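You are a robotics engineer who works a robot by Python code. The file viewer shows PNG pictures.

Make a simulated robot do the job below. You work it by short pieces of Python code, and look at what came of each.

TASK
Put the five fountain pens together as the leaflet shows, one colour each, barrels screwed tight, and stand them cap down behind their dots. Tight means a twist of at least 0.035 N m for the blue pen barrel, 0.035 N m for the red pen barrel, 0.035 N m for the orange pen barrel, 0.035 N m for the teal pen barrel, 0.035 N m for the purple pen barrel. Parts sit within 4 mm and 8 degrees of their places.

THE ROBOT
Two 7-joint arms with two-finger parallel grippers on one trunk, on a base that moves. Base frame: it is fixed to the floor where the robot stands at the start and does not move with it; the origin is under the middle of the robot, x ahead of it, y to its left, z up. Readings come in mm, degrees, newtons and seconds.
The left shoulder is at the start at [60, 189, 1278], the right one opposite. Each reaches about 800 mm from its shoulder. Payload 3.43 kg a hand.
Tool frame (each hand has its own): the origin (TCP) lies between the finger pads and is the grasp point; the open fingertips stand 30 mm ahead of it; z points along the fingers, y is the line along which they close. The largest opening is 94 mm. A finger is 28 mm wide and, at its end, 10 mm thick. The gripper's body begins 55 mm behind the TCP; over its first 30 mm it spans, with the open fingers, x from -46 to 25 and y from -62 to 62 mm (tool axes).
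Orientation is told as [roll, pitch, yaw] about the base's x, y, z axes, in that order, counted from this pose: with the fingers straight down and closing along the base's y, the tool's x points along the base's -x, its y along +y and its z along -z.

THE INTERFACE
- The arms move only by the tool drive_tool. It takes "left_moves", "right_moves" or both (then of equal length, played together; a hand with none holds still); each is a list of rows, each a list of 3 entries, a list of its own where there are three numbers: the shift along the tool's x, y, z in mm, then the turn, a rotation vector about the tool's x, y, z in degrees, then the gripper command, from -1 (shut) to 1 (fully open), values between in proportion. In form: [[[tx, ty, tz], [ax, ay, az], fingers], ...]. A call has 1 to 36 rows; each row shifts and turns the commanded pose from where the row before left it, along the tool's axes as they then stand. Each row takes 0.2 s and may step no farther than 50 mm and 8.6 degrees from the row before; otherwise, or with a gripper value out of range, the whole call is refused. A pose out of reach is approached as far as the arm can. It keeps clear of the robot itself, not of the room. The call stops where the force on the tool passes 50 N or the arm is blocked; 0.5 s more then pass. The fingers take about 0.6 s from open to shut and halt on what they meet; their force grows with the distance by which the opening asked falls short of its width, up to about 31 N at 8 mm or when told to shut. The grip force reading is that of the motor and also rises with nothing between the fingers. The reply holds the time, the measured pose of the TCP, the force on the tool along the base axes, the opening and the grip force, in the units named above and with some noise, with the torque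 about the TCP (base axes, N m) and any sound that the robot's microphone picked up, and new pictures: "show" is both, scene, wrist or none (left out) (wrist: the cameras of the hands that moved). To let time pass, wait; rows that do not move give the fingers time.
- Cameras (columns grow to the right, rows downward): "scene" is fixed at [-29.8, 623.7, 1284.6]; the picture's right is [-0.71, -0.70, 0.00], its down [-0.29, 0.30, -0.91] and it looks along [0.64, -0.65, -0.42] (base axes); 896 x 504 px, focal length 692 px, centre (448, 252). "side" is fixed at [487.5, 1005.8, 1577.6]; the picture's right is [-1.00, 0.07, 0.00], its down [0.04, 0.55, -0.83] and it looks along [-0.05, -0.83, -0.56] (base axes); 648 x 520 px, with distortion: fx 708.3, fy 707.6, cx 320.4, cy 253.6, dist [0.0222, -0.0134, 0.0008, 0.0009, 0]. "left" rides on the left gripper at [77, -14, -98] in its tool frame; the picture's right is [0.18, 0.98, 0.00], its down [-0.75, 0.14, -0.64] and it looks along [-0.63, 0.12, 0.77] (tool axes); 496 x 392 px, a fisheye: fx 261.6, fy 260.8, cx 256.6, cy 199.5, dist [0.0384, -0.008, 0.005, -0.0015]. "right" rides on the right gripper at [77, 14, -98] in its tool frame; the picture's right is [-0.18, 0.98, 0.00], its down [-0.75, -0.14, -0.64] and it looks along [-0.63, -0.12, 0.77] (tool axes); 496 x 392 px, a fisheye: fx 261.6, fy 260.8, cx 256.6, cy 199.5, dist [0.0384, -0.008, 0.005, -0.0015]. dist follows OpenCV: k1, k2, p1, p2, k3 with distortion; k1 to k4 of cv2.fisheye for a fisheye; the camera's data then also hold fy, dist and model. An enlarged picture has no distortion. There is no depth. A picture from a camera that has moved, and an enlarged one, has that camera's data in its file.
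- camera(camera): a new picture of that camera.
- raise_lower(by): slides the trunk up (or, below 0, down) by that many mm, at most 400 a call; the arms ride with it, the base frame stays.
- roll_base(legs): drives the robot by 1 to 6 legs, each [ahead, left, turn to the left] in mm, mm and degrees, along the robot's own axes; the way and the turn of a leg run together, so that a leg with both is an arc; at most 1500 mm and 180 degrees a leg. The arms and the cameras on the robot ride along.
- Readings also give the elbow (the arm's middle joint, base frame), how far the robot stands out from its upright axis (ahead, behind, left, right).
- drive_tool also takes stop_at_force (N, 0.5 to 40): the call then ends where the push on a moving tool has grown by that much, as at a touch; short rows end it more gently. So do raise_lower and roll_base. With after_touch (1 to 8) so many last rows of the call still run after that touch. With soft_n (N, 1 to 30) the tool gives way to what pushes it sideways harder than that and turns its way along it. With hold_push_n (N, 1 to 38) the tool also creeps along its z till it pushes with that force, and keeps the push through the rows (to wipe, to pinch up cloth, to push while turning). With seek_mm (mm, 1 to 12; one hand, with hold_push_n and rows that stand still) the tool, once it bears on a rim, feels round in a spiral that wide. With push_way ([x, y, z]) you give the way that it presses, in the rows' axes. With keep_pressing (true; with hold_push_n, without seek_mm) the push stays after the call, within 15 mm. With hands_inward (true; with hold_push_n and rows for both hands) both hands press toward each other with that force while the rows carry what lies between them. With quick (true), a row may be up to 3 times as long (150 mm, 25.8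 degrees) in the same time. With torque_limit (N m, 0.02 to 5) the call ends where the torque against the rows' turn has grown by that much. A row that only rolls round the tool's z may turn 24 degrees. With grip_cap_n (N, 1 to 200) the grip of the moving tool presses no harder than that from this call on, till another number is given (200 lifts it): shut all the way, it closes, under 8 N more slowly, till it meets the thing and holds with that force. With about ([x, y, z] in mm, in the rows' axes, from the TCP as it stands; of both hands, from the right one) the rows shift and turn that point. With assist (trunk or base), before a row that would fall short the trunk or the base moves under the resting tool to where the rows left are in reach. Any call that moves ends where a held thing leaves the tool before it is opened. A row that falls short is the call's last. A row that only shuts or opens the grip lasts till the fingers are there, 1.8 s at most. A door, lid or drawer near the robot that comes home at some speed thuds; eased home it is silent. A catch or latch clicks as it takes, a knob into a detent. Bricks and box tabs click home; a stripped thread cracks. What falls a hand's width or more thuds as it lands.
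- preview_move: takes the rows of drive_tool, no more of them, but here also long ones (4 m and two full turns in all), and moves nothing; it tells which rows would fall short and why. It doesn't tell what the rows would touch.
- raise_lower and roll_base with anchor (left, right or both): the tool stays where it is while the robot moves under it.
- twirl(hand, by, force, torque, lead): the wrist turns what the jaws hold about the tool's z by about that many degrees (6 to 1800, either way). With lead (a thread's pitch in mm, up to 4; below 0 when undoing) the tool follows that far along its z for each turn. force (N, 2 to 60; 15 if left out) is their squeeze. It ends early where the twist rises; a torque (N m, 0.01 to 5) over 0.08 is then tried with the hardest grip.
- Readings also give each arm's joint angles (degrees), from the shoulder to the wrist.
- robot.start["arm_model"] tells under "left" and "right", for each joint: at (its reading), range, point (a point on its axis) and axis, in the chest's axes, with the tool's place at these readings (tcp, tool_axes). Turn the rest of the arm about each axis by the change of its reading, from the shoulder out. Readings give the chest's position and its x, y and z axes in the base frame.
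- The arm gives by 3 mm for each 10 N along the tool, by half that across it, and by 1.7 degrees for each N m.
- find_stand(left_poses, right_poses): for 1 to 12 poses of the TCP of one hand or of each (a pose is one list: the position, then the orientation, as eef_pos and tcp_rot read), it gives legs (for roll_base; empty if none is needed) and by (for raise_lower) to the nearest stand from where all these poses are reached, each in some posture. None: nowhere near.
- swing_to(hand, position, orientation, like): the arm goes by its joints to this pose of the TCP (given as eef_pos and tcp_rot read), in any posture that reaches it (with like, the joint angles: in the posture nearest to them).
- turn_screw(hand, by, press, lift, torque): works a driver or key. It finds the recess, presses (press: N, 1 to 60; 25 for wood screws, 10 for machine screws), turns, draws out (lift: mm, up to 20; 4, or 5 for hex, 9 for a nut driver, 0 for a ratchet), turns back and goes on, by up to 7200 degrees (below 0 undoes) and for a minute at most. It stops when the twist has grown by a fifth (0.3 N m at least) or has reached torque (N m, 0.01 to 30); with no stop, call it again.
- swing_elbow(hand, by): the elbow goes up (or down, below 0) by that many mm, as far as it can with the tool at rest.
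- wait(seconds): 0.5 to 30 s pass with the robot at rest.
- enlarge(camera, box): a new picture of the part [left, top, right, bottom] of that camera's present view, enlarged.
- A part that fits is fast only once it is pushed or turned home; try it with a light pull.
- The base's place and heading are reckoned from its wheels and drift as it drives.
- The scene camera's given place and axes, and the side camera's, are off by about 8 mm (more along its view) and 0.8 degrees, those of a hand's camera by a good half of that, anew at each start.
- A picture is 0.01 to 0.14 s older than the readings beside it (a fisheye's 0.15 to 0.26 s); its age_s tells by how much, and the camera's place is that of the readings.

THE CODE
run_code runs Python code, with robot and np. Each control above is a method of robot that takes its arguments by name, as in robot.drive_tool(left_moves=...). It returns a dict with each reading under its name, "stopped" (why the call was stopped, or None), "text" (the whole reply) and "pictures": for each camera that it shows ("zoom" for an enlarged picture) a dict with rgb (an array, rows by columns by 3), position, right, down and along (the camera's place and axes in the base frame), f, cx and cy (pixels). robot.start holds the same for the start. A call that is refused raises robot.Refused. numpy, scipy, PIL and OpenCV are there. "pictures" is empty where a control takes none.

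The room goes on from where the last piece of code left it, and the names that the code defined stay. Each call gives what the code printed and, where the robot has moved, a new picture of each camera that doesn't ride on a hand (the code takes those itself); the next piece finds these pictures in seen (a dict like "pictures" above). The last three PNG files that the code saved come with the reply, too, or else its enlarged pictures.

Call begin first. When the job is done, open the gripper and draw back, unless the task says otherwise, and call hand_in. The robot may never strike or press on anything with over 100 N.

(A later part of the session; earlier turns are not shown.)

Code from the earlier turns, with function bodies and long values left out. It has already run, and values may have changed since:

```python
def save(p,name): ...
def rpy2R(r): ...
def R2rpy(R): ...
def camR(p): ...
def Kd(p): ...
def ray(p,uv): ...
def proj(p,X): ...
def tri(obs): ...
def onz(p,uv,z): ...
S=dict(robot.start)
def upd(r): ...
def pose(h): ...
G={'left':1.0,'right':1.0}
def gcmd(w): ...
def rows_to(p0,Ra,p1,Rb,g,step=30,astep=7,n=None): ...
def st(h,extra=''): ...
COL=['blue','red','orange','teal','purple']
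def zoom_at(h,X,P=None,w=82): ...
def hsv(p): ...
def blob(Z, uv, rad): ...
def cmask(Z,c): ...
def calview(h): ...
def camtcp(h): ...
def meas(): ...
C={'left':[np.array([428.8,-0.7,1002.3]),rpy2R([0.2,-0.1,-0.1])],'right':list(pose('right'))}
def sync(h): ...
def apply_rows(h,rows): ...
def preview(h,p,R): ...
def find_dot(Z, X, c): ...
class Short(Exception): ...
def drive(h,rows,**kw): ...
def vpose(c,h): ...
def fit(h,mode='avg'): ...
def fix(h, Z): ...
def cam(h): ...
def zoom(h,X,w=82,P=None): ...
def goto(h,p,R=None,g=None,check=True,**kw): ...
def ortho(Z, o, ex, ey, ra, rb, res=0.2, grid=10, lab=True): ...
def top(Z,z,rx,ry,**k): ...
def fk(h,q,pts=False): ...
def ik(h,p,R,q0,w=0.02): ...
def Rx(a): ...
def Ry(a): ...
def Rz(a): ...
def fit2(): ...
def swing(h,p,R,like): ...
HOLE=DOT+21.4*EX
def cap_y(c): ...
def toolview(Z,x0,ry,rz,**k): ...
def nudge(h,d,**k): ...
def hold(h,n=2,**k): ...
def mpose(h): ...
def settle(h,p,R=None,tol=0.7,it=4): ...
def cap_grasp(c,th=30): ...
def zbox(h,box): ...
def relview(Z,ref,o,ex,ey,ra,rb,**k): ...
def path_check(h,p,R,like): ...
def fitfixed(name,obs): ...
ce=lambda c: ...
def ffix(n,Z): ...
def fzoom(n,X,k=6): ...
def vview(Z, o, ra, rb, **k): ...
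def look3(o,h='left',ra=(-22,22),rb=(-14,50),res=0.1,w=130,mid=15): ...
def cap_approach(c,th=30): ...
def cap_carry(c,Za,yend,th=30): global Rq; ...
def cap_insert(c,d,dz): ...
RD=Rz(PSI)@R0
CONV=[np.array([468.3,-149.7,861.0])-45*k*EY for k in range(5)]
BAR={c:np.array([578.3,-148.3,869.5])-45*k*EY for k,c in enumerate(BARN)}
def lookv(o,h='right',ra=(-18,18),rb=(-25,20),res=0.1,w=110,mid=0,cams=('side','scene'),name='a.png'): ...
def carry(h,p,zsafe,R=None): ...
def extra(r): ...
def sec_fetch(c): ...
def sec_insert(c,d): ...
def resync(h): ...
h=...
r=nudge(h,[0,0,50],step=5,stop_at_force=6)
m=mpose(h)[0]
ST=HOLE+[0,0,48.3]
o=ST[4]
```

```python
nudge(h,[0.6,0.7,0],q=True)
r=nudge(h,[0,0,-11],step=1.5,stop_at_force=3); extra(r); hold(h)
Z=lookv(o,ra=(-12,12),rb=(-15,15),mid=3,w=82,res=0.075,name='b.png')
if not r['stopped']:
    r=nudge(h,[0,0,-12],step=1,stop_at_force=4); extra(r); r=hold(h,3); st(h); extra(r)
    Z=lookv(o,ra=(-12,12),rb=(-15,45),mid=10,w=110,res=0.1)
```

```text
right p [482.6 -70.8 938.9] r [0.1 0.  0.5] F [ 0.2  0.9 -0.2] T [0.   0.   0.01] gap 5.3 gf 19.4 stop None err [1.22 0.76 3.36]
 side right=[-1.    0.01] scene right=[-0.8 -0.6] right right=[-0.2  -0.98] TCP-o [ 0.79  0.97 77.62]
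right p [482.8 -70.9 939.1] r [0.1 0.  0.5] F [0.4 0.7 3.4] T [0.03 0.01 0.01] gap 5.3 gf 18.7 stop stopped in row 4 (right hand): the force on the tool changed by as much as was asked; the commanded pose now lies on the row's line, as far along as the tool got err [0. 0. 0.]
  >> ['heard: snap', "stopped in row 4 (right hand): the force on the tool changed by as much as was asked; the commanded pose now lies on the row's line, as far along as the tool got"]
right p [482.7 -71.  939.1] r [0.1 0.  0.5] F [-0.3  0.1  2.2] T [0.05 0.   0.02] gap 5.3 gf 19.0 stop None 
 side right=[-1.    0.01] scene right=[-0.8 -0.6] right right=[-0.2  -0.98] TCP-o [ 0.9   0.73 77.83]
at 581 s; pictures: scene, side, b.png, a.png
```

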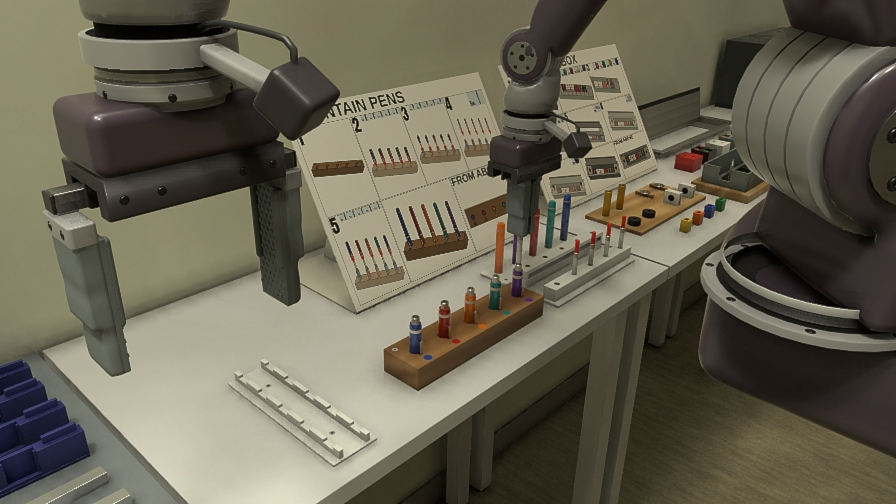

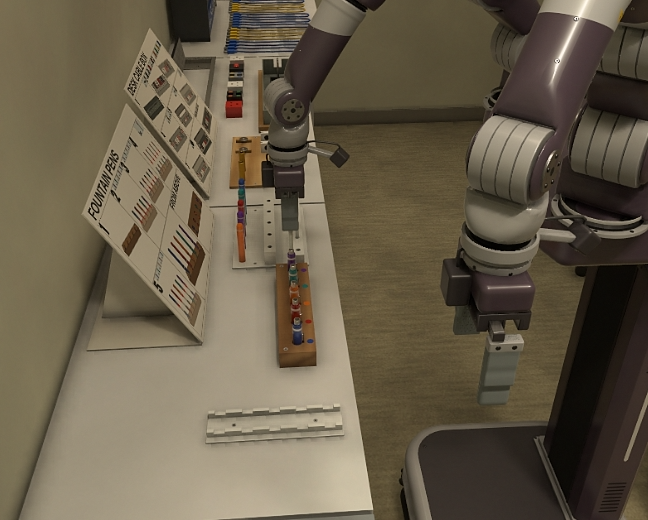

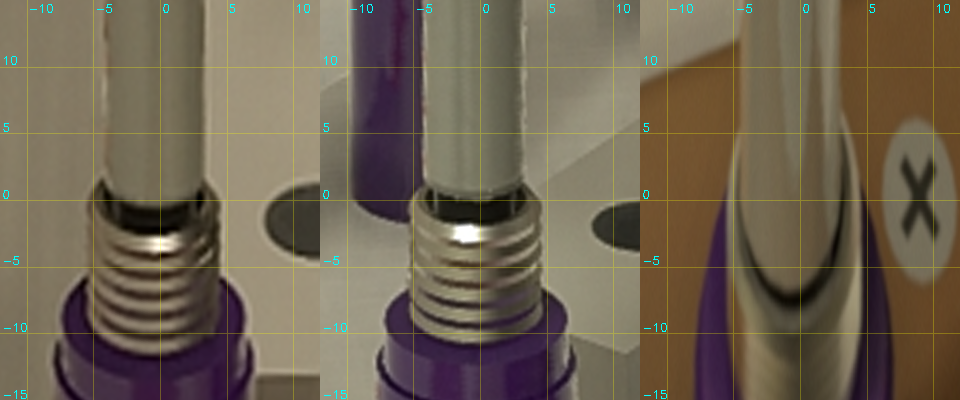

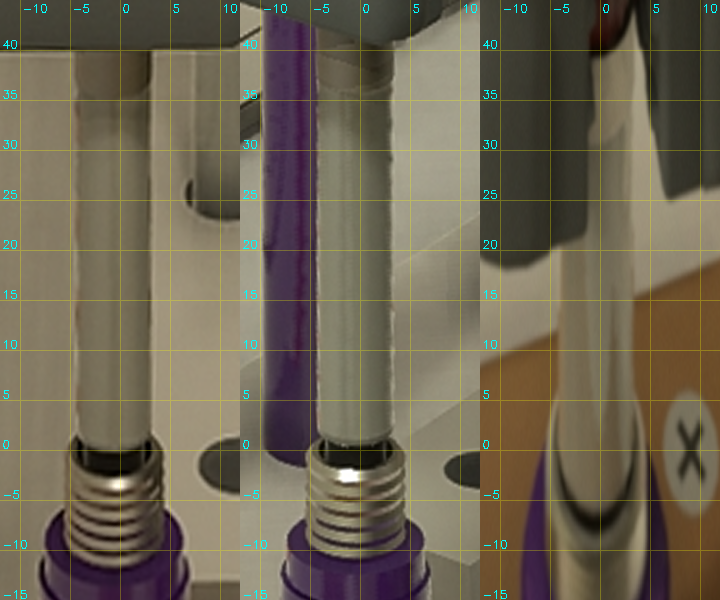

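```python
for k in range(4):
    r=nudge(h,[0,0,-0.8],step=0.4,q=True); extra(r); r=hold(h,3); extra(r); st(h)
    if S['right_contact_force'][2]>8: break
lookv(o,ra=(-12,12),rb=(-25,15),mid=3,w=82,res=0.1,name='b.png')
r=nudge(h,[0,0,6],step=1,q=True); extra(r); hold(h,3); st(h)
Z=lookv(o,ra=(-12,12),rb=(-25,15),mid=3,w=82,res=0.1)
```

```text
right p [482.7 -71.  939. ] r [0.1 0.  0.5] F [ 0.5 -0.1  4.3] T [0.   0.02 0.01] gap 5.3 gf 19.2 stop None 
right p [482.7 -71.  939. ] r [0.1 0.  0.5] F [-1.2 -0.6  4.2] T [ 0.   -0.02 -0.02] gap 5.3 gf 19.3 stop None 
right p [482.7 -71.1 938.9] r [ 0.1 -0.1  0.5] F [ 0.2 -1.   7.5] T [ 0.    0.   -0.05] gap 5.3 gf 19.6 stop None 
right p [482.8 -71.1 938.9] r [ 0.1 -0.1  0.5] F [ 0.  -0.6  9.9] T [0.01 0.03 0.04] gap 5.3 gf 18.7 stop None 
 side right=[-1.    0.01] scene right=[-0.8 -0.6] right right=[-0.19 -0.98] TCP-o [ 0.99  0.59 77.59]
right p [482.6 -70.9 940.5] r [0.1 0.  0.5] F [-0.2  0.2 -0.1] T [ 0.    0.02 -0.01] gap 5.3 gf 18.7 stop None 
 side right=[-1.    0.01] scene right=[-0.8 -0.6] right right=[-0.2  -0.98] TCP-o [ 0.66  0.84 79.24]
at 588 s; pictures: scene, side, b.png, a.png
```

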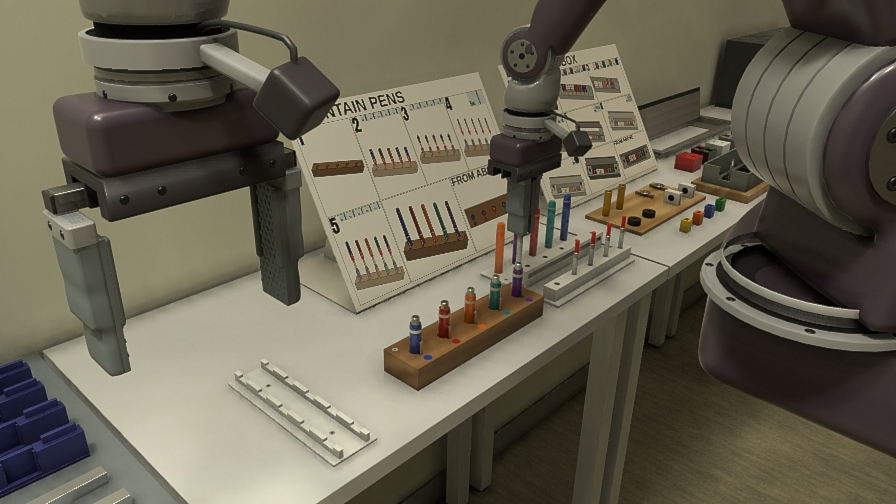

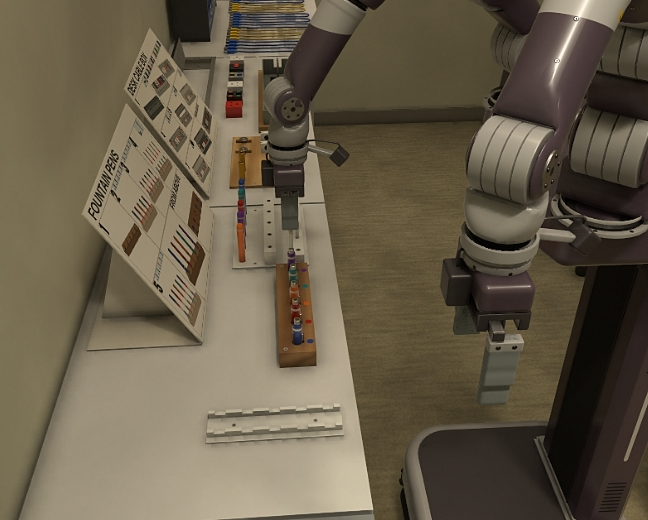

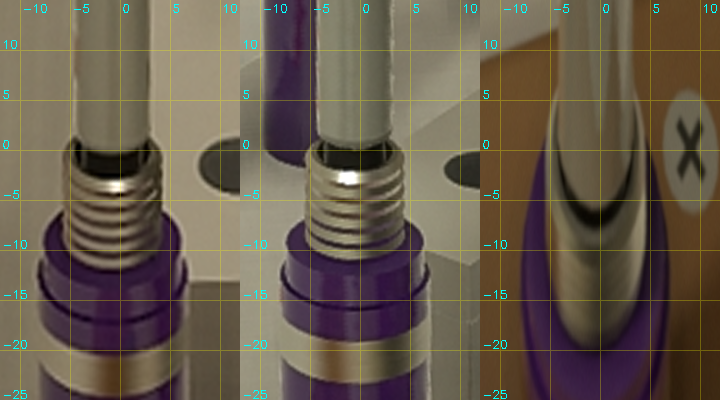

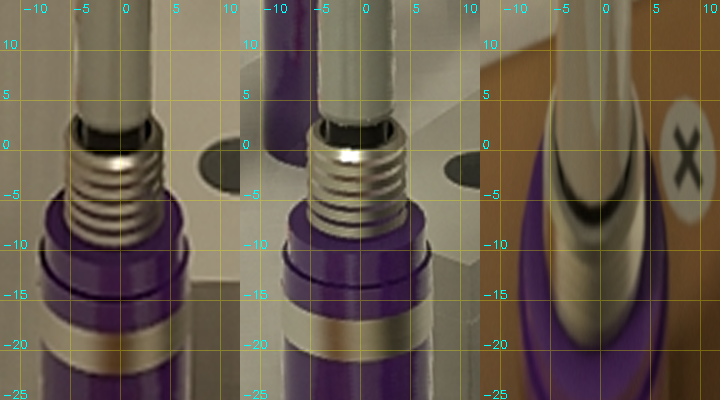

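```python
r=nudge(h,[0,0,-3],step=1,stop_at_force=3); G[h]=gcmd(22); hold(h,1); hold(h,2); nudge(h,[0,0,30],step=10,q=True); hold(h); resync(h)
def around(h,p,z,x=430):
    c=C[h][0]
    if c[2]<z: goto(h,[c[0],c[1],z],q=True)
    z0=C[h][0][2]
    goto(h,[x,c[1],z0],RD,q=True); goto(h,[x,p[1],z],RD,q=True); goto(h,[p[0],p[1],z],RD,q=True); goto(h,p,RD,step=15,q=True)
def conv_fetch(k,c):
    h='right'; o=CONV[k]+[-0.2,0.7,0]
    G[h]=gcmd(22); carry(h,o+[0,0,36],975,RD); settle(h,o+[0,0,36],RD,tol=0.6)
    Z=zoom(h,o,w=110); a=top(Z,861,(o[0]-15,o[0]+15),(o[1]-15,o[1]+15),res=0.15,grid=5); print('TCP at pick',Z['tp'],o)
    r=nudge(h,[0,0,-23.3],step=3,stop_at_force=4,q=True); assert not r['stopped']; hold(h)
    G[h]=-1; hold(h,1,grip_cap_n=18); hold(h,3); st(h); assert 4.5<S['right_finger_gap']<7.5
    zg=mpose(h)[0][2]; L=zg-789.3; print('tip below TCP',L)
    r=nudge(h,[0,0,10],step=2,stop_at_force=6,q=True); assert not r['stopped']
    r=nudge(h,[0,0,20],step=5,stop_at_force=6,q=True); assert not r['stopped']
    o=ST[COL.index(c)]
    around(h,o+[0.2,0,L+10],968); settle(h,o+[0.2,0,L+10],RD)
    r=nudge(h,[0,0,-7],step=2,stop_at_force=3); hold(h)
    lookv(o,ra=(-12,12),rb=(-12,22),mid=3,w=82,res=0.075); save(a,'b.png')
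def conv_insert(c,d):
    h='right'; o=ST[COL.index(c)]
    nudge(h,[d[0],d[1],0],q=True); hold(h,1); z0=mpose(h)[0][2]
    r=nudge(h,[0,0,-13],step=1,stop_at_force=4.5,q=True); extra(r); snap='snap' in r['text']; hold(h,3); st(h)
    if z0-S['right_eef_pos'][2]<8: lookv(o,ra=(-12,12),rb=(-12,22),mid=3,w=82,res=0.075); print('NOT HOME',z0); return False
    for k in range(6):
        if S['right_contact_force'][2]>7: break
        r=nudge(h,[0,0,-0.9],step=0.45,q=True); extra(r); snap|='snap' in r['text']; r=hold(h,3); extra(r); snap|='snap' in r['text']
    st(h)
    if not snap: lookv(o,ra=(-12,12),rb=(-12,22),mid=3,w=82,res=0.075); print('NO SNAP'); return False
    nudge(h,[0,0,2.5],step=1,q=True); G[h]=gcmd(22); hold(h,1); hold(h,2); nudge(h,[0,0,35],step=10,q=True); hold(h); resync(h)
    lookv(o,ra=(-12,12),rb=(-15,70),mid=25,res=0.2,name='c.png'); return True
conv_fetch(1,'teal')
```

```text
right p [482.4 -73.  935.7] r [0.  0.  0.5] F [-0.5 -0.1  0.2] T [0.   0.03 0.01] gap 5.3 gf 18.8 stop stopped in row 3 (right hand): the force on the tool changed by as much as was asked; the commanded pose now lies on the row's line, as far along as the tool got err [0. 0. 0.]
settled [ 468.93 -194.21  896.74] err [-0.22  0.21  0.26] [-0.09 -0.23 -0.29]
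TCP at pick [ 469.72 -194.68  895.79] [ 468.71 -194.    861.  ]
right p [ 467.6 -195.7  874.2] r [0.1 0.1 0.6] F [ 0.1 -0.2 -0.3] T [0.02 0.02 0.02] gap 5.0 gf 19.0 stop None 
tip below TCP 85.15961622137388
settled [482.08 -21.33 955.05] err [-0.93 -0.26  0.43] [0.01 0.08 0.22]
right p [479.4 -23.4 949.6] r [-0.1 -0.1  1. ] F [-0.8  0.1  0. ] T [-0.03  0.   -0.01] gap 5.0 gf 18.8 stop None err [-0.62 -0.39  1.12]
 side right=[-1.    0.01] scene right=[-0.78 -0.63] right right=[-0.16 -0.99] TCP-o [-1.1  -1.33 88.52]
at 616 s; pictures: scene, side, a.png, b.png
```

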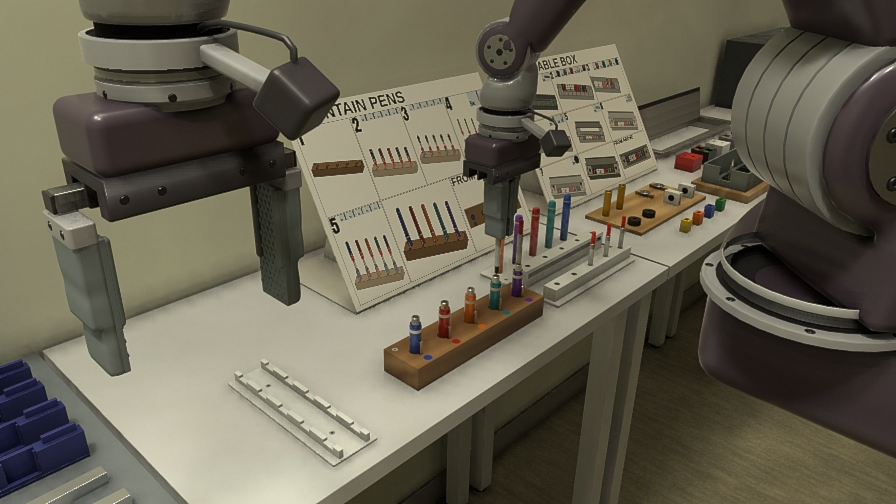

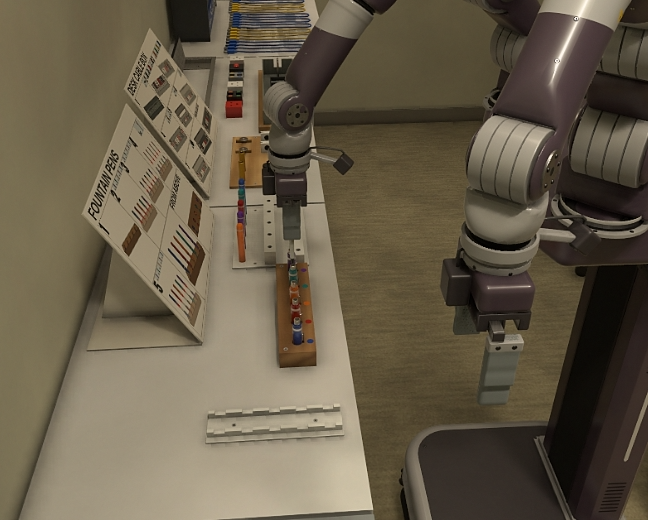

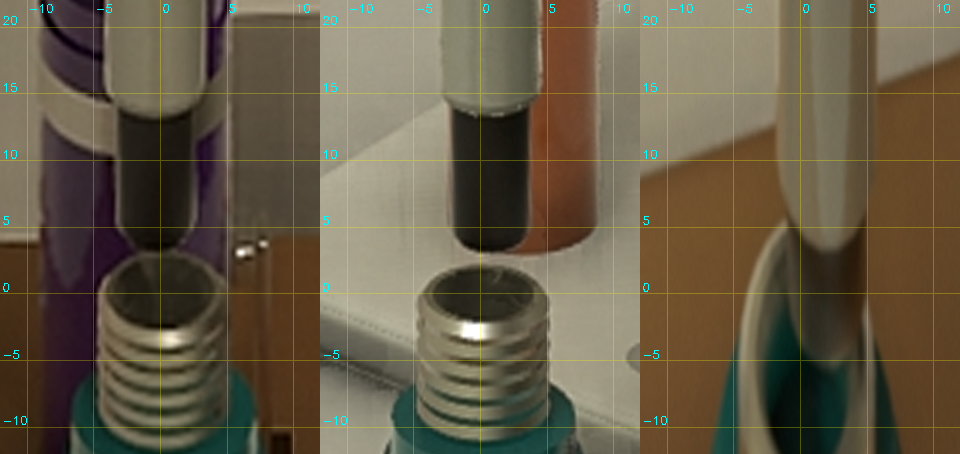

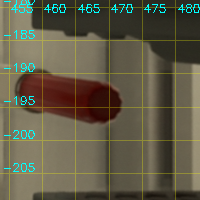

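```python
if conv_insert('teal',(-0.5,1.5)): conv_fetch(2,'orange')
```

```text
>> ['heard: snap']
right p [481.2 -22.  936.9] r [-0.1  0.   0.9] F [-0.9  0.2  4.5] T [0.   0.11 0.02] gap 5.0 gf 19.2 stop None 
right p [480.5 -21.5 936.6] r [-0.1 -0.2  1. ] F [-0.2  0.1  8.6] T [-0.04  0.04 -0.04] gap 5.0 gf 19.7 stop None 
 side right=[-1.    0.01] scene right=[-0.78 -0.63] right right=[-0.21 -0.98] TCP-o [  0.25   2.05 110.88]
settled [ 468.25 -239.89  897.39] err [ 1.07  0.9  -0.39] [-0.1   0.38 -0.29]
TCP at pick [ 469.54 -238.13  896.57] [ 469.32 -238.99  861.  ]
right p [ 469.3 -238.1  874.4] r [-0.4  0.   0.4] F [ 0.7 -0.3  2.5] T [-0.06 -0.03 -0.01] gap 5.3 gf 18.5 stop None 
tip below TCP 84.5073189484566
settled [481.46  27.96 954.91] err [-0.98  0.44 -0.08] [ 0.02 -0.06 -0.16]
right p [480.5  27.7 948.3] r [ 0.2 -0.3  0.5] F [ 0.7  0.4 -0.9] T [ 0.01 -0.02 -0.01] gap 5.3 gf 18.9 stop None err [-0.83 -2.16  0.05]
 side right=[-1.    0.01] scene right=[-0.75 -0.66] right right=[-0.19 -0.98] TCP-o [ 0.53  0.11 88.15]
at 654 s; pictures: scene, side, c.png, a.png, b.png
```

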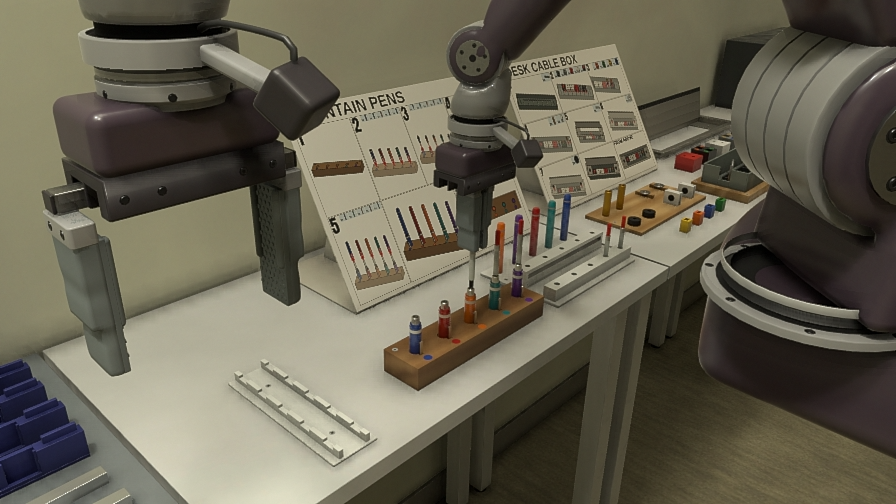

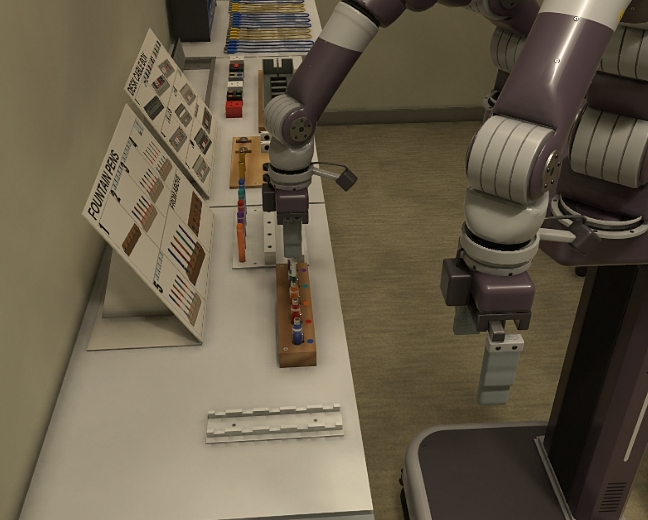

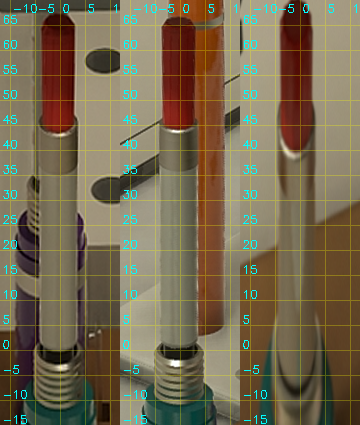

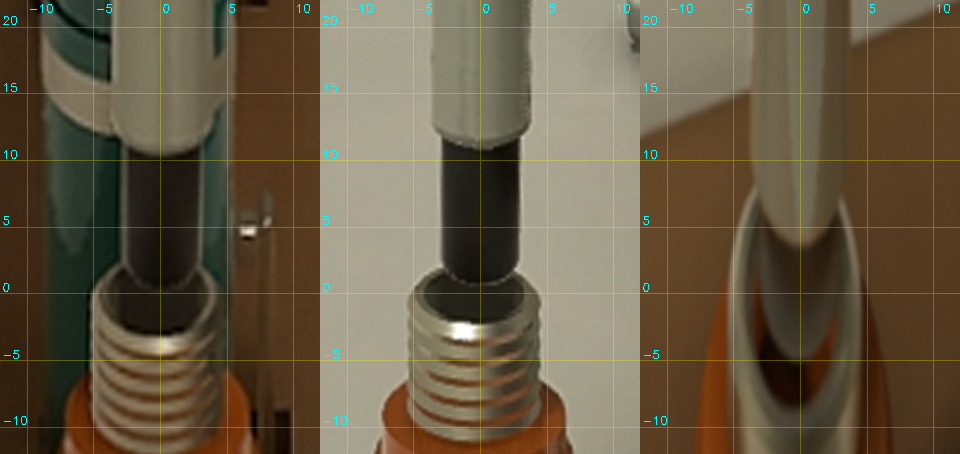

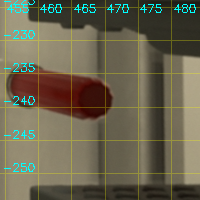

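```python
if conv_insert('orange',(0.4,0.3)): conv_fetch(3,'red')
```

```text
>> ['heard: snap', "stopped in row 13 (right hand): the force on the tool changed by as much as was asked; the commanded pose now lies on the row's line, as far along as the tool got"]
right p [482.2  28.5 937.9] r [ 0.2 -0.3  0.5] F [ 0.5 -0.2  0.6] T [-0.03  0.02 -0.01] gap 5.3 gf 19.1 stop None 
right p [482.6  28.8 937.6] r [ 0.2 -0.3  0.5] F [-0.4 -0.5  9. ] T [ 0.    0.03 -0.02] gap 5.3 gf 19.2 stop None 
 side right=[-1.    0.01] scene right=[-0.75 -0.66] right right=[-0.2  -0.98] TCP-o [ -0.15   1.11 111.05]
settled [ 470.19 -283.84  897.42] err [-0.26 -0.14 -0.42] [ 0.14 -0.06 -0.  ]
TCP at pick [ 470.19 -283.84  897.42] [ 469.93 -283.99  861.  ]
right p [ 471.  -282.8  874.7] r [-0.1 -0.2  0.6] F [ 0.7 -0.4  0.8] T [-0.05 -0.04  0.  ] gap 5.3 gf 19.4 stop None 
tip below TCP 85.05000485299524
settled [480.27  78.77 954.96] err [-0.47 -0.37  0.41] [-0.09  0.11  0.11]
right p [481.7  77.8 948.8] r [ 0.  -0.1  0.6] F [ 0.2 -0.1  0.2] T [ 0.   -0.01  0.02] gap 5.3 gf 18.7 stop None err [ 2.53 -1.17 -0.83]
 side right=[-1.    0.02] scene right=[-0.73 -0.69] right right=[-0.18 -0.98] TCP-o [ 1.55 -0.36 88.48]
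at 692 s; pictures: scene, side, c.png, a.png, b.png
```

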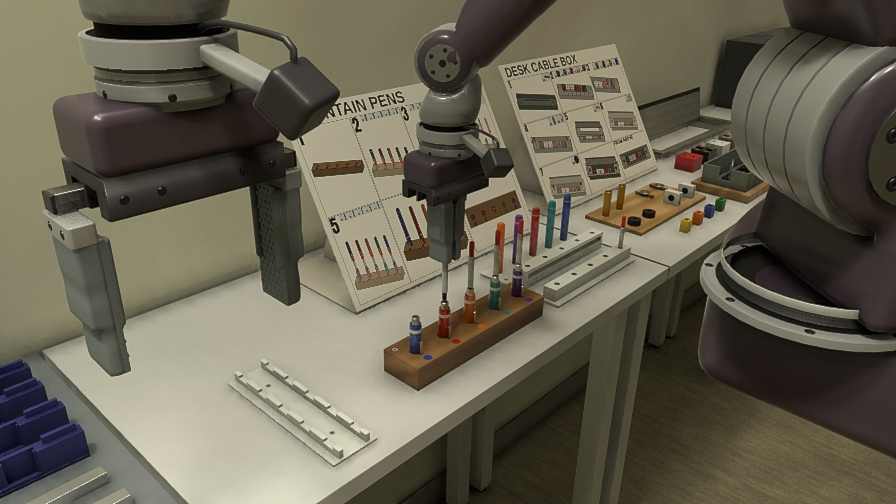

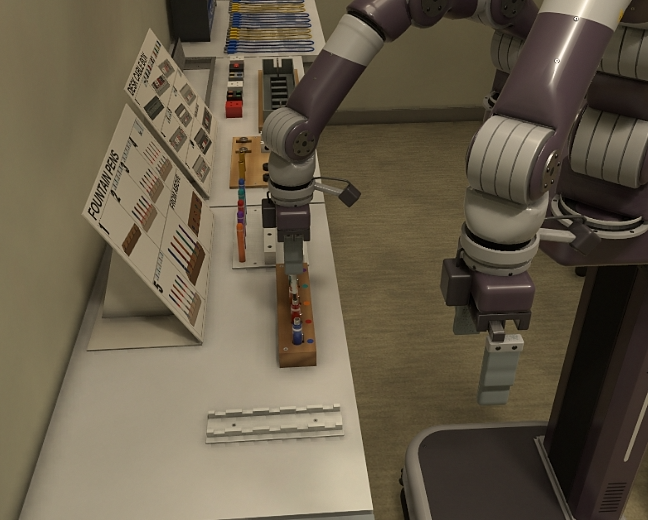

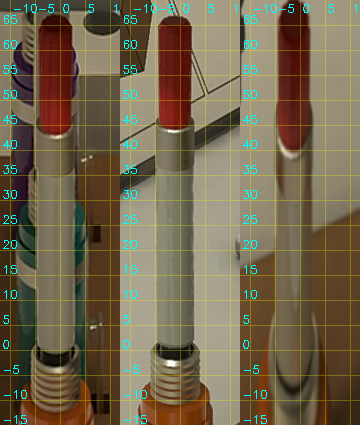

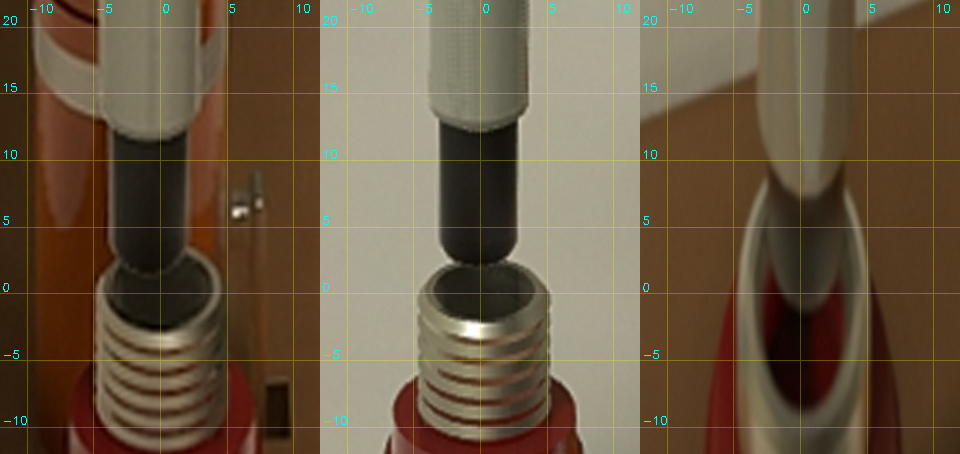

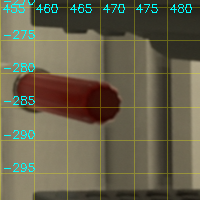

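```python
if conv_insert('red',(-0.9,0.3)): conv_fetch(4,'blue')
```

```text
>> ['heard: snap']
right p [480.3  78.2 936.9] r [-0.1  0.   0.9] F [-0.5  0.3  2.6] T [0.02 0.05 0.  ] gap 5.3 gf 18.9 stop None 
right p [480.4  78.2 936.6] r [0.  0.  0.9] F [-0.2 -0.1  8.2] T [-0.01  0.12  0.  ] gap 5.3 gf 18.9 stop None 
 side right=[-1.    0.02] scene right=[-0.73 -0.69] right right=[-0.19 -0.98] TCP-o [ -0.19   0.53 110.76]
settled [ 471.12 -328.96  895.33] err [-0.58 -0.02  1.67] [ 0.04 -0.11 -0.22]
TCP at pick [ 469.91 -328.28  898.38] [ 470.54 -328.98  861.  ]
right p [ 471.2 -328.7  875.7] r [-0.3  0.   0.4] F [ 0.4 -0.1  1.6] T [0.07 0.04 0.03] gap 5.2 gf 19.0 stop None 
tip below TCP 86.18005292656733
settled [478.92 127.39 956.35] err [0.21 1.01 0.15] [-0.19 -0.12 -0.23]
right p [478.4 127.6 949.4] r [-0.1  0.   0.6] F [-0.3 -0.1  0.1] T [ 0.04  0.   -0.06] gap 5.2 gf 19.1 stop None err [-0.31 -0.1  -0.32]
 side right=[-1.    0.02] scene right=[-0.69 -0.72] right right=[-0.19 -0.98] TCP-o [-0.29 -0.09 89.44]
at 733 s; pictures: scene, side, c.png, a.png, b.png
```

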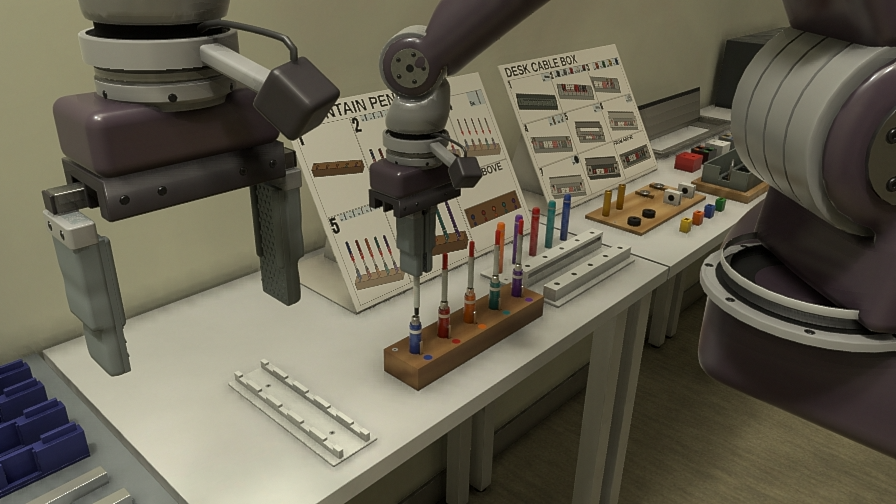

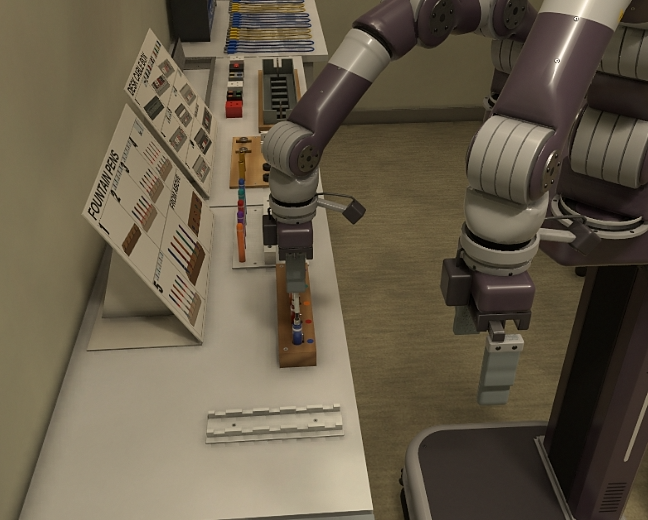

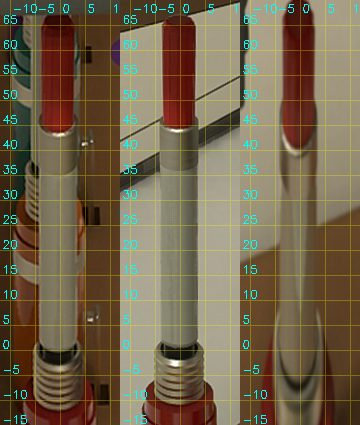

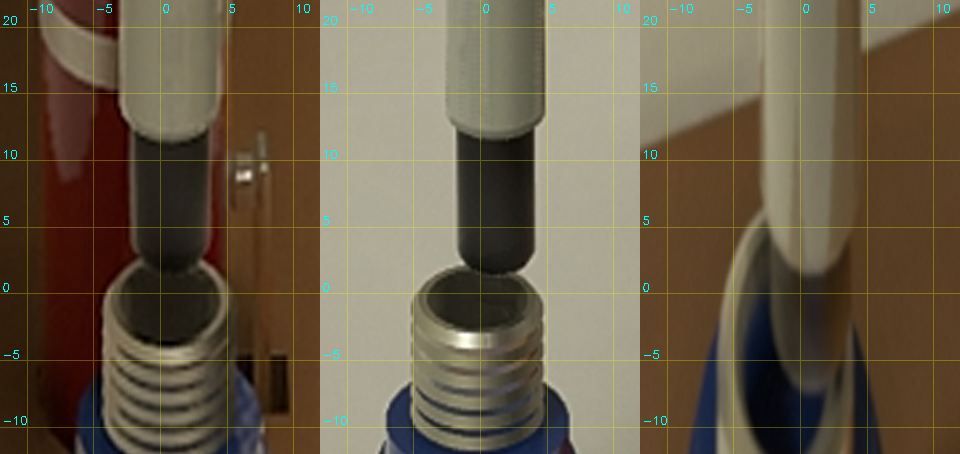

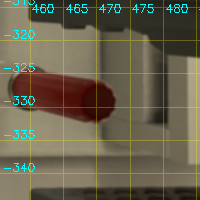

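```python
def bar_hover(c):
    h='right'; o=BAR[c]
    G[h]=gcmd(28); carry(h,o+[0,0,36],max(975,C[h][0][2]),RD); settle(h,o+[0,0,36],RD,tol=0.6)
    Z=lookv(o,rb=(-30,10),mid=-10,w=110,res=0.1)
    save(top(Z,869.5,(o[0]-20,o[0]+15),(o[1]-15,o[1]+15),res=0.1,grid=5),'b.png'); print(Z['tp'],S['right_joint angles'])
if conv_insert('blue',(0.2,1.6)): bar_hover('purple')
```

```text
>> ['heard: snap']
right p [479.5 129.  939.6] r [-0.1  0.   0.6] F [-0.5 -0.7  4.7] T [-0.03  0.01  0.01] gap 5.2 gf 19.1 stop None 
right p [479.5 128.9 937.8] r [-0.1 -0.1  0.6] F [-0.6  0.   7.5] T [-0.08  0.04  0.02] gap 5.2 gf 18.9 stop None 
 side right=[-1.    0.02] scene right=[-0.69 -0.72] right right=[-0.21 -0.98] TCP-o [ -0.65   1.47 111.28]
settled [ 578.67 -193.58  904.68] err [0.24 0.28 0.82] [-0.13 -0.    0.17]
 side right=[-1.   -0.07] scene right=[-0.8 -0.6] right right=[-0.2  -0.98] TCP-o [-0.51  0.55 37.09]
[ 578.39 -192.74  906.59] [0.4, 57.5, 19.2, 57.2, -0.4, 45.8, -0.8]
at 754 s; pictures: scene, side, c.png, a.png, b.png
```

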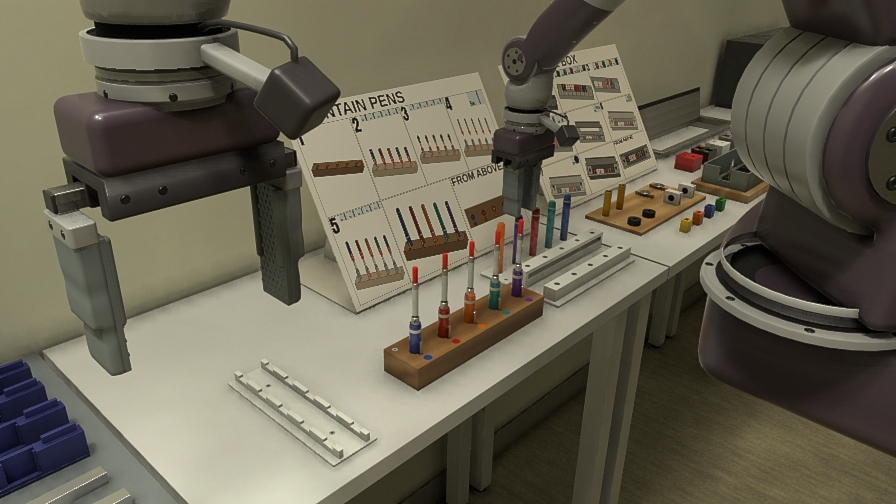

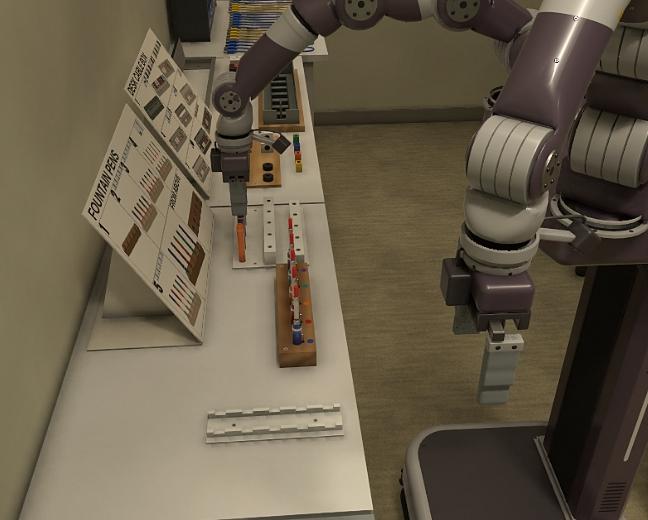

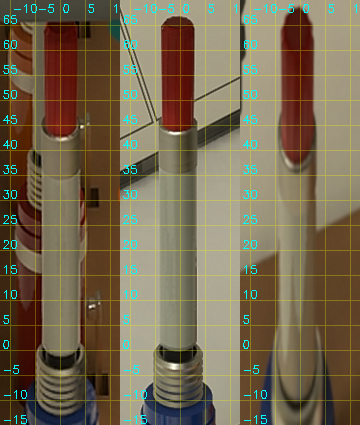

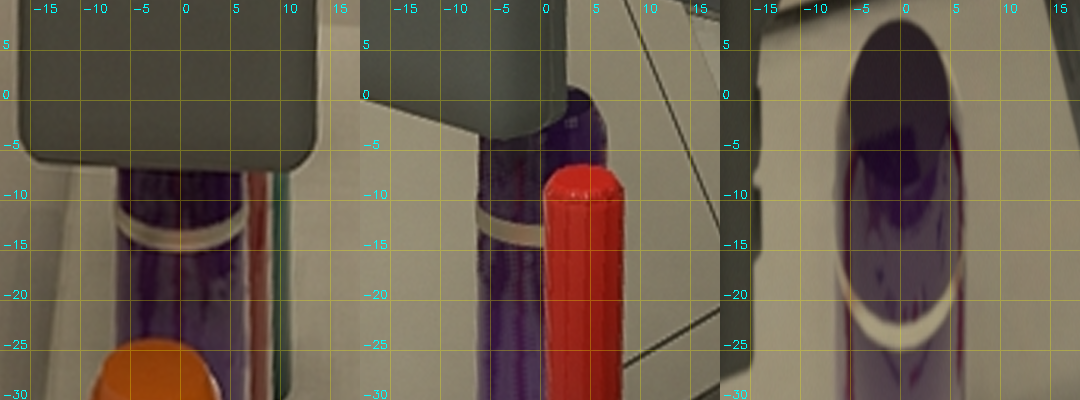

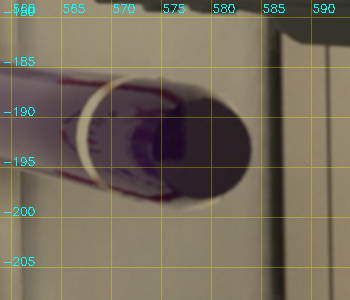

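```python
def bar_lift(c,d):
    h='right'; o=BAR[c]
    nudge(h,[d[0],d[1],0],q=True)
    r=nudge(h,[0,0,-30.5],step=3,stop_at_force=4,q=True); assert not r['stopped']; hold(h)
    G[h]=-1; hold(h,1,grip_cap_n=15); hold(h,3); st(h); assert 11.5<S['right_finger_gap']<14.5
    r=nudge(h,[0,0,15],step=2,stop_at_force=6,q=True); assert not r['stopped']
    r=nudge(h,[0,0,75],step=5,stop_at_force=6); assert not r['stopped']; hold(h)
    m=mpose(h)[0]; print(m); return m
m=bar_lift('purple',(0.3,-0.3))
Z=lookv(m,rb=(-190,-20),mid=-90,w=170,res=0.25)
```

```text
right p [ 579.7 -194.   875.2] r [-0.1 -0.4  0.6] F [-0.1  0.5 -0.7] T [0.02 0.   0.01] gap 12.8 gf 14.2 stop None 
right p [ 580.7 -193.8  965.6] r [-0.2 -0.4  0.6] F [-0.4 -0.7 -1. ] T [-0.01 -0.02  0.  ] gap 12.8 gf 14.5 stop None err [ 1.48 -0.03 -0.48]
[ 580.29 -193.5   965.56]
 side right=[-1.   -0.07] scene right=[-0.8 -0.6] right right=[-0.19 -0.98] TCP-o [0. 0. 0.]
at 765 s; pictures: scene, side, a.png
```

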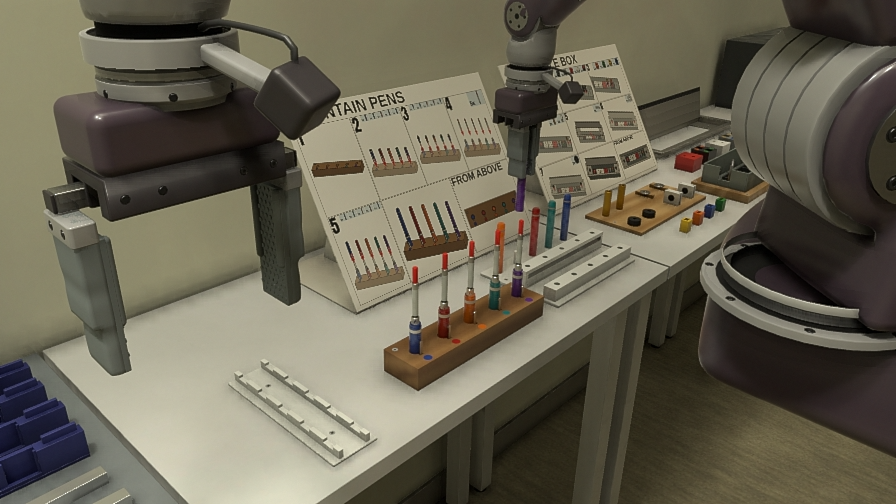

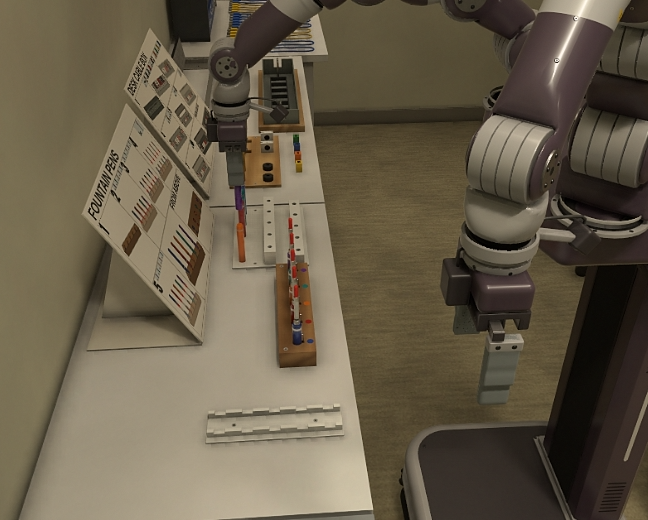

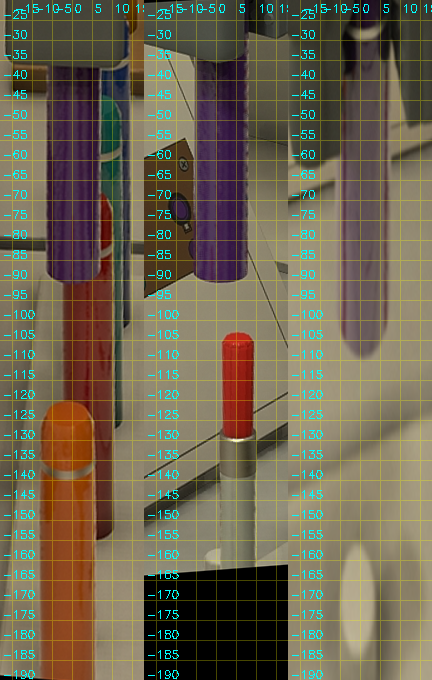

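```python
VT=HOLE+[0,0,113.7]
def bar_over(c):
    h='right'; o=VT[COL.index(c)]; cp=C[h][0]
    goto(h,[540,cp[1],1000],RD,q=True); goto(h,[540,cp[1],1035],RD,q=True)
    goto(h,[535,o[1],1035],RD,q=True)
    goto(h,o+[0.2,0,105],RD,q=True); settle(h,o+[0.2,0,101],RD); print(S['right_joint angles'])
    nudge(h,[0,0,-6],step=2,stop_at_force=3); hold(h)
    lookv(o,ra=(-12,12),rb=(-22,22),mid=0,w=100,res=0.085)
bar_over('purple')
```

```text
settled [ 482.31  -71.41 1027.37] err [-0.48 -0.18 -0.64] [-0.17 -0.02  0.11]
[-15.4, 26.9, 25.2, 82.4, 0.2, 45.3, 14.6]
right p [ 481.2  -71.9 1021. ] r [0.1 0.  0.6] F [ 0.3 -0.6  1.1] T [ 0.01  0.02 -0.03] gap 12.8 gf 13.7 stop None err [ 0.04  0.66 -0.68]
 side right=[-1.    0.01] scene right=[-0.8 -0.6] right right=[-0.18 -0.98] TCP-o [-0.52 -0.02 95.85]
at 772 s; pictures: scene, side, a.png
```

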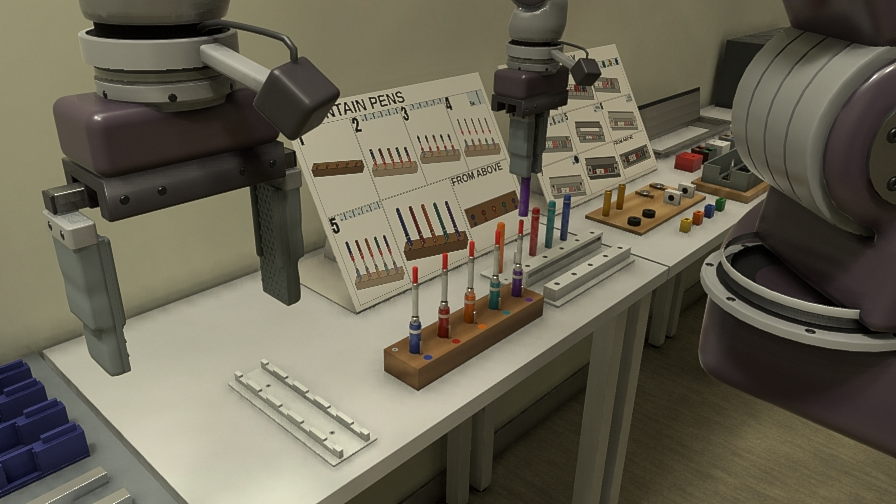

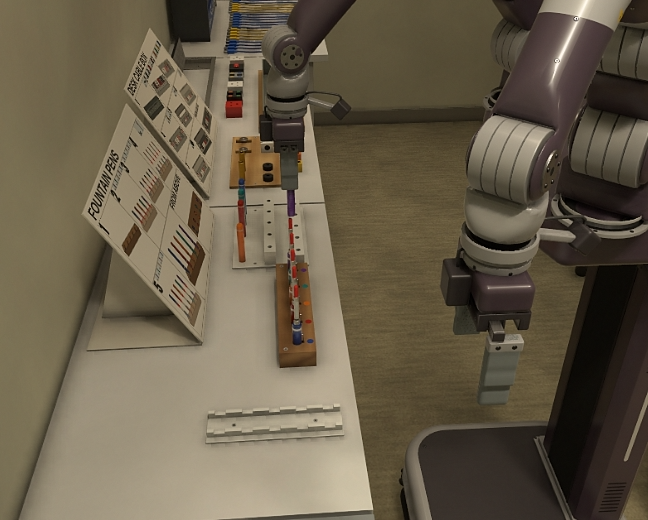

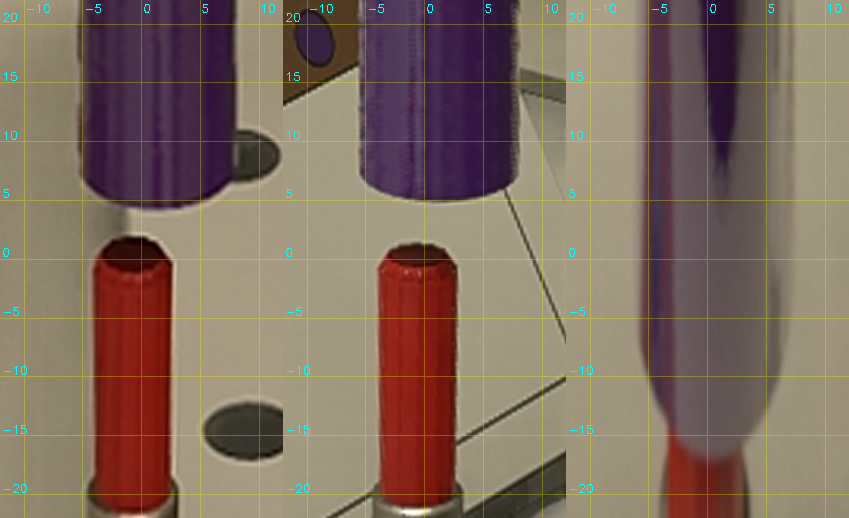

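```python
def bar_down(c,d):
    h='right'; o=ST[COL.index(c)]
    nudge(h,[d[0],d[1],0],q=True); hold(h,1); z=mpose(h)[0][2]
    r=nudge(h,[0,0,860.3+89.5+4-z],step=3,stop_at_force=3); extra(r); hold(h)
    lookv(o,ra=(-12,12),rb=(-20,22),mid=0,w=100,res=0.085)
bar_down('purple',(2.0,0))
```

```text
right p [485.1 -72.3 951.3] r [0.1 0.  0.6] F [-0.1  0.2 -0.5] T [-0.01  0.    0.  ] gap 12.8 gf 14.1 stop None err [ 1.94  0.26 -2.5 ]
 side right=[-1.    0.01] scene right=[-0.8 -0.6] right right=[-0.18 -0.98] TCP-o [ 2.56 -0.92 91.44]
at 779 s; pictures: scene, side, a.png
```

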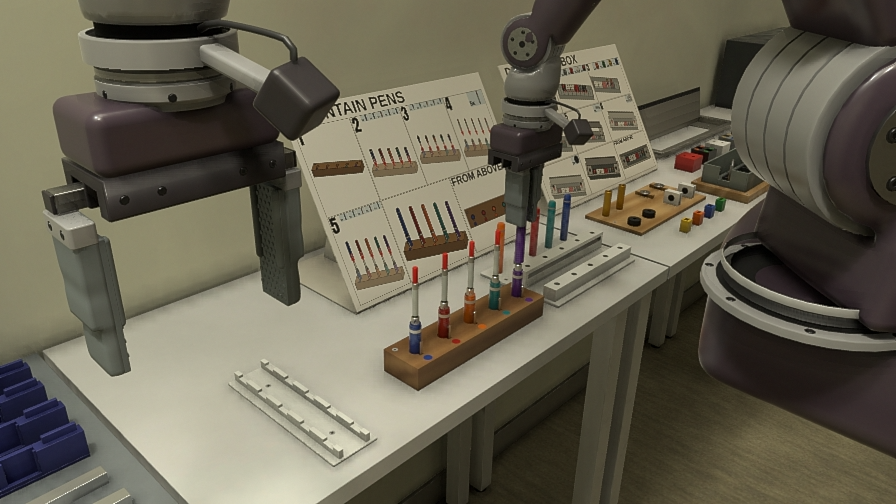

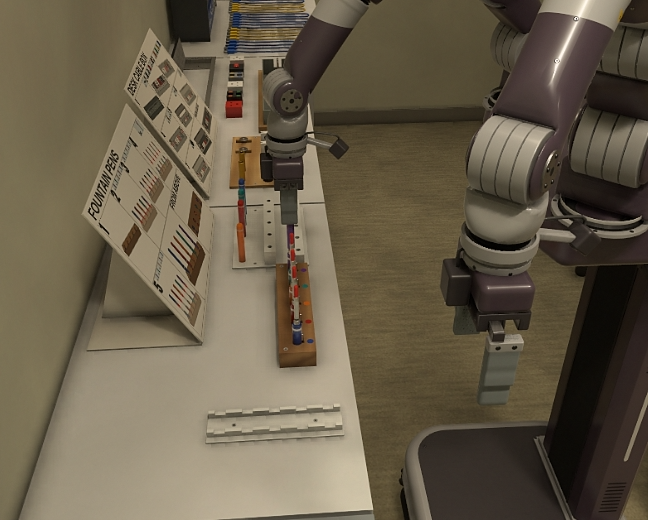

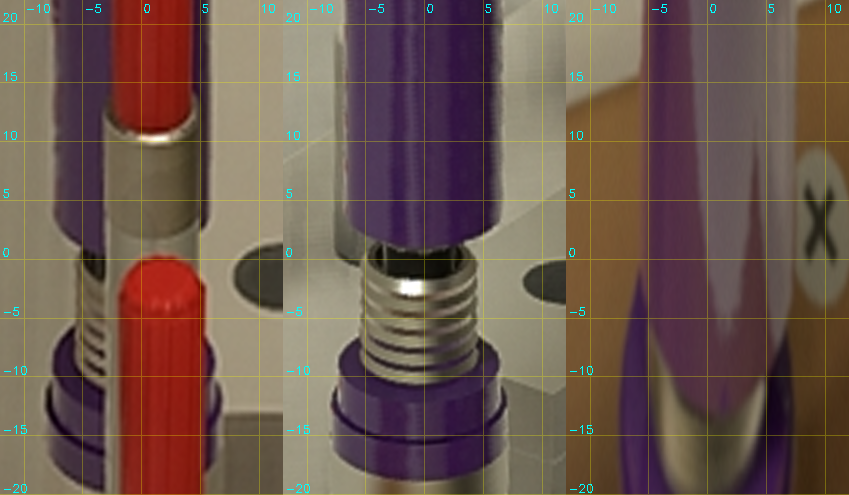

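```python
o=ST[4]
nudge(h,[-0.3,0.9,0],q=True); hold(h,1)
r=nudge(h,[0,0,-14],step=1,stop_at_force=3); extra(r); hold(h,3); st(h)
Z=lookv(o,ra=(-12,12),rb=(-20,22),mid=0,w=100,res=0.085); print(S['right_joint angles'])
```

```text
right p [483.2 -71.4 944.1] r [0.1 0.  0.6] F [ 0.2 -0.4  0.7] T [-0.01 -0.01  0.02] gap 12.8 gf 14.1 stop stopped in row 11 (right hand): the force on the tool changed by as much as was asked; the commanded pose now lies on the row's line, as far along as the tool got err [0. 0. 0.]
  >> ["stopped in row 11 (right hand): the force on the tool changed by as much as was asked; the commanded pose now lies on the row's line, as far along as the tool got"]
right p [483.3 -71.5 944.1] r [0.1 0.  0.6] F [ 0.9  0.4 -0.8] T [-0.01 -0.03 -0.01] gap 12.8 gf 14.1 stop None 
 side right=[-1.    0.01] scene right=[-0.8 -0.6] right right=[-0.19 -0.98] TCP-o [ 1.62  0.1  84.05]
[-15.3, 36.0, 29.2, 79.2, 0.2, 35.4, 14.5]
at 783 s; pictures: scene, side, a.png
```

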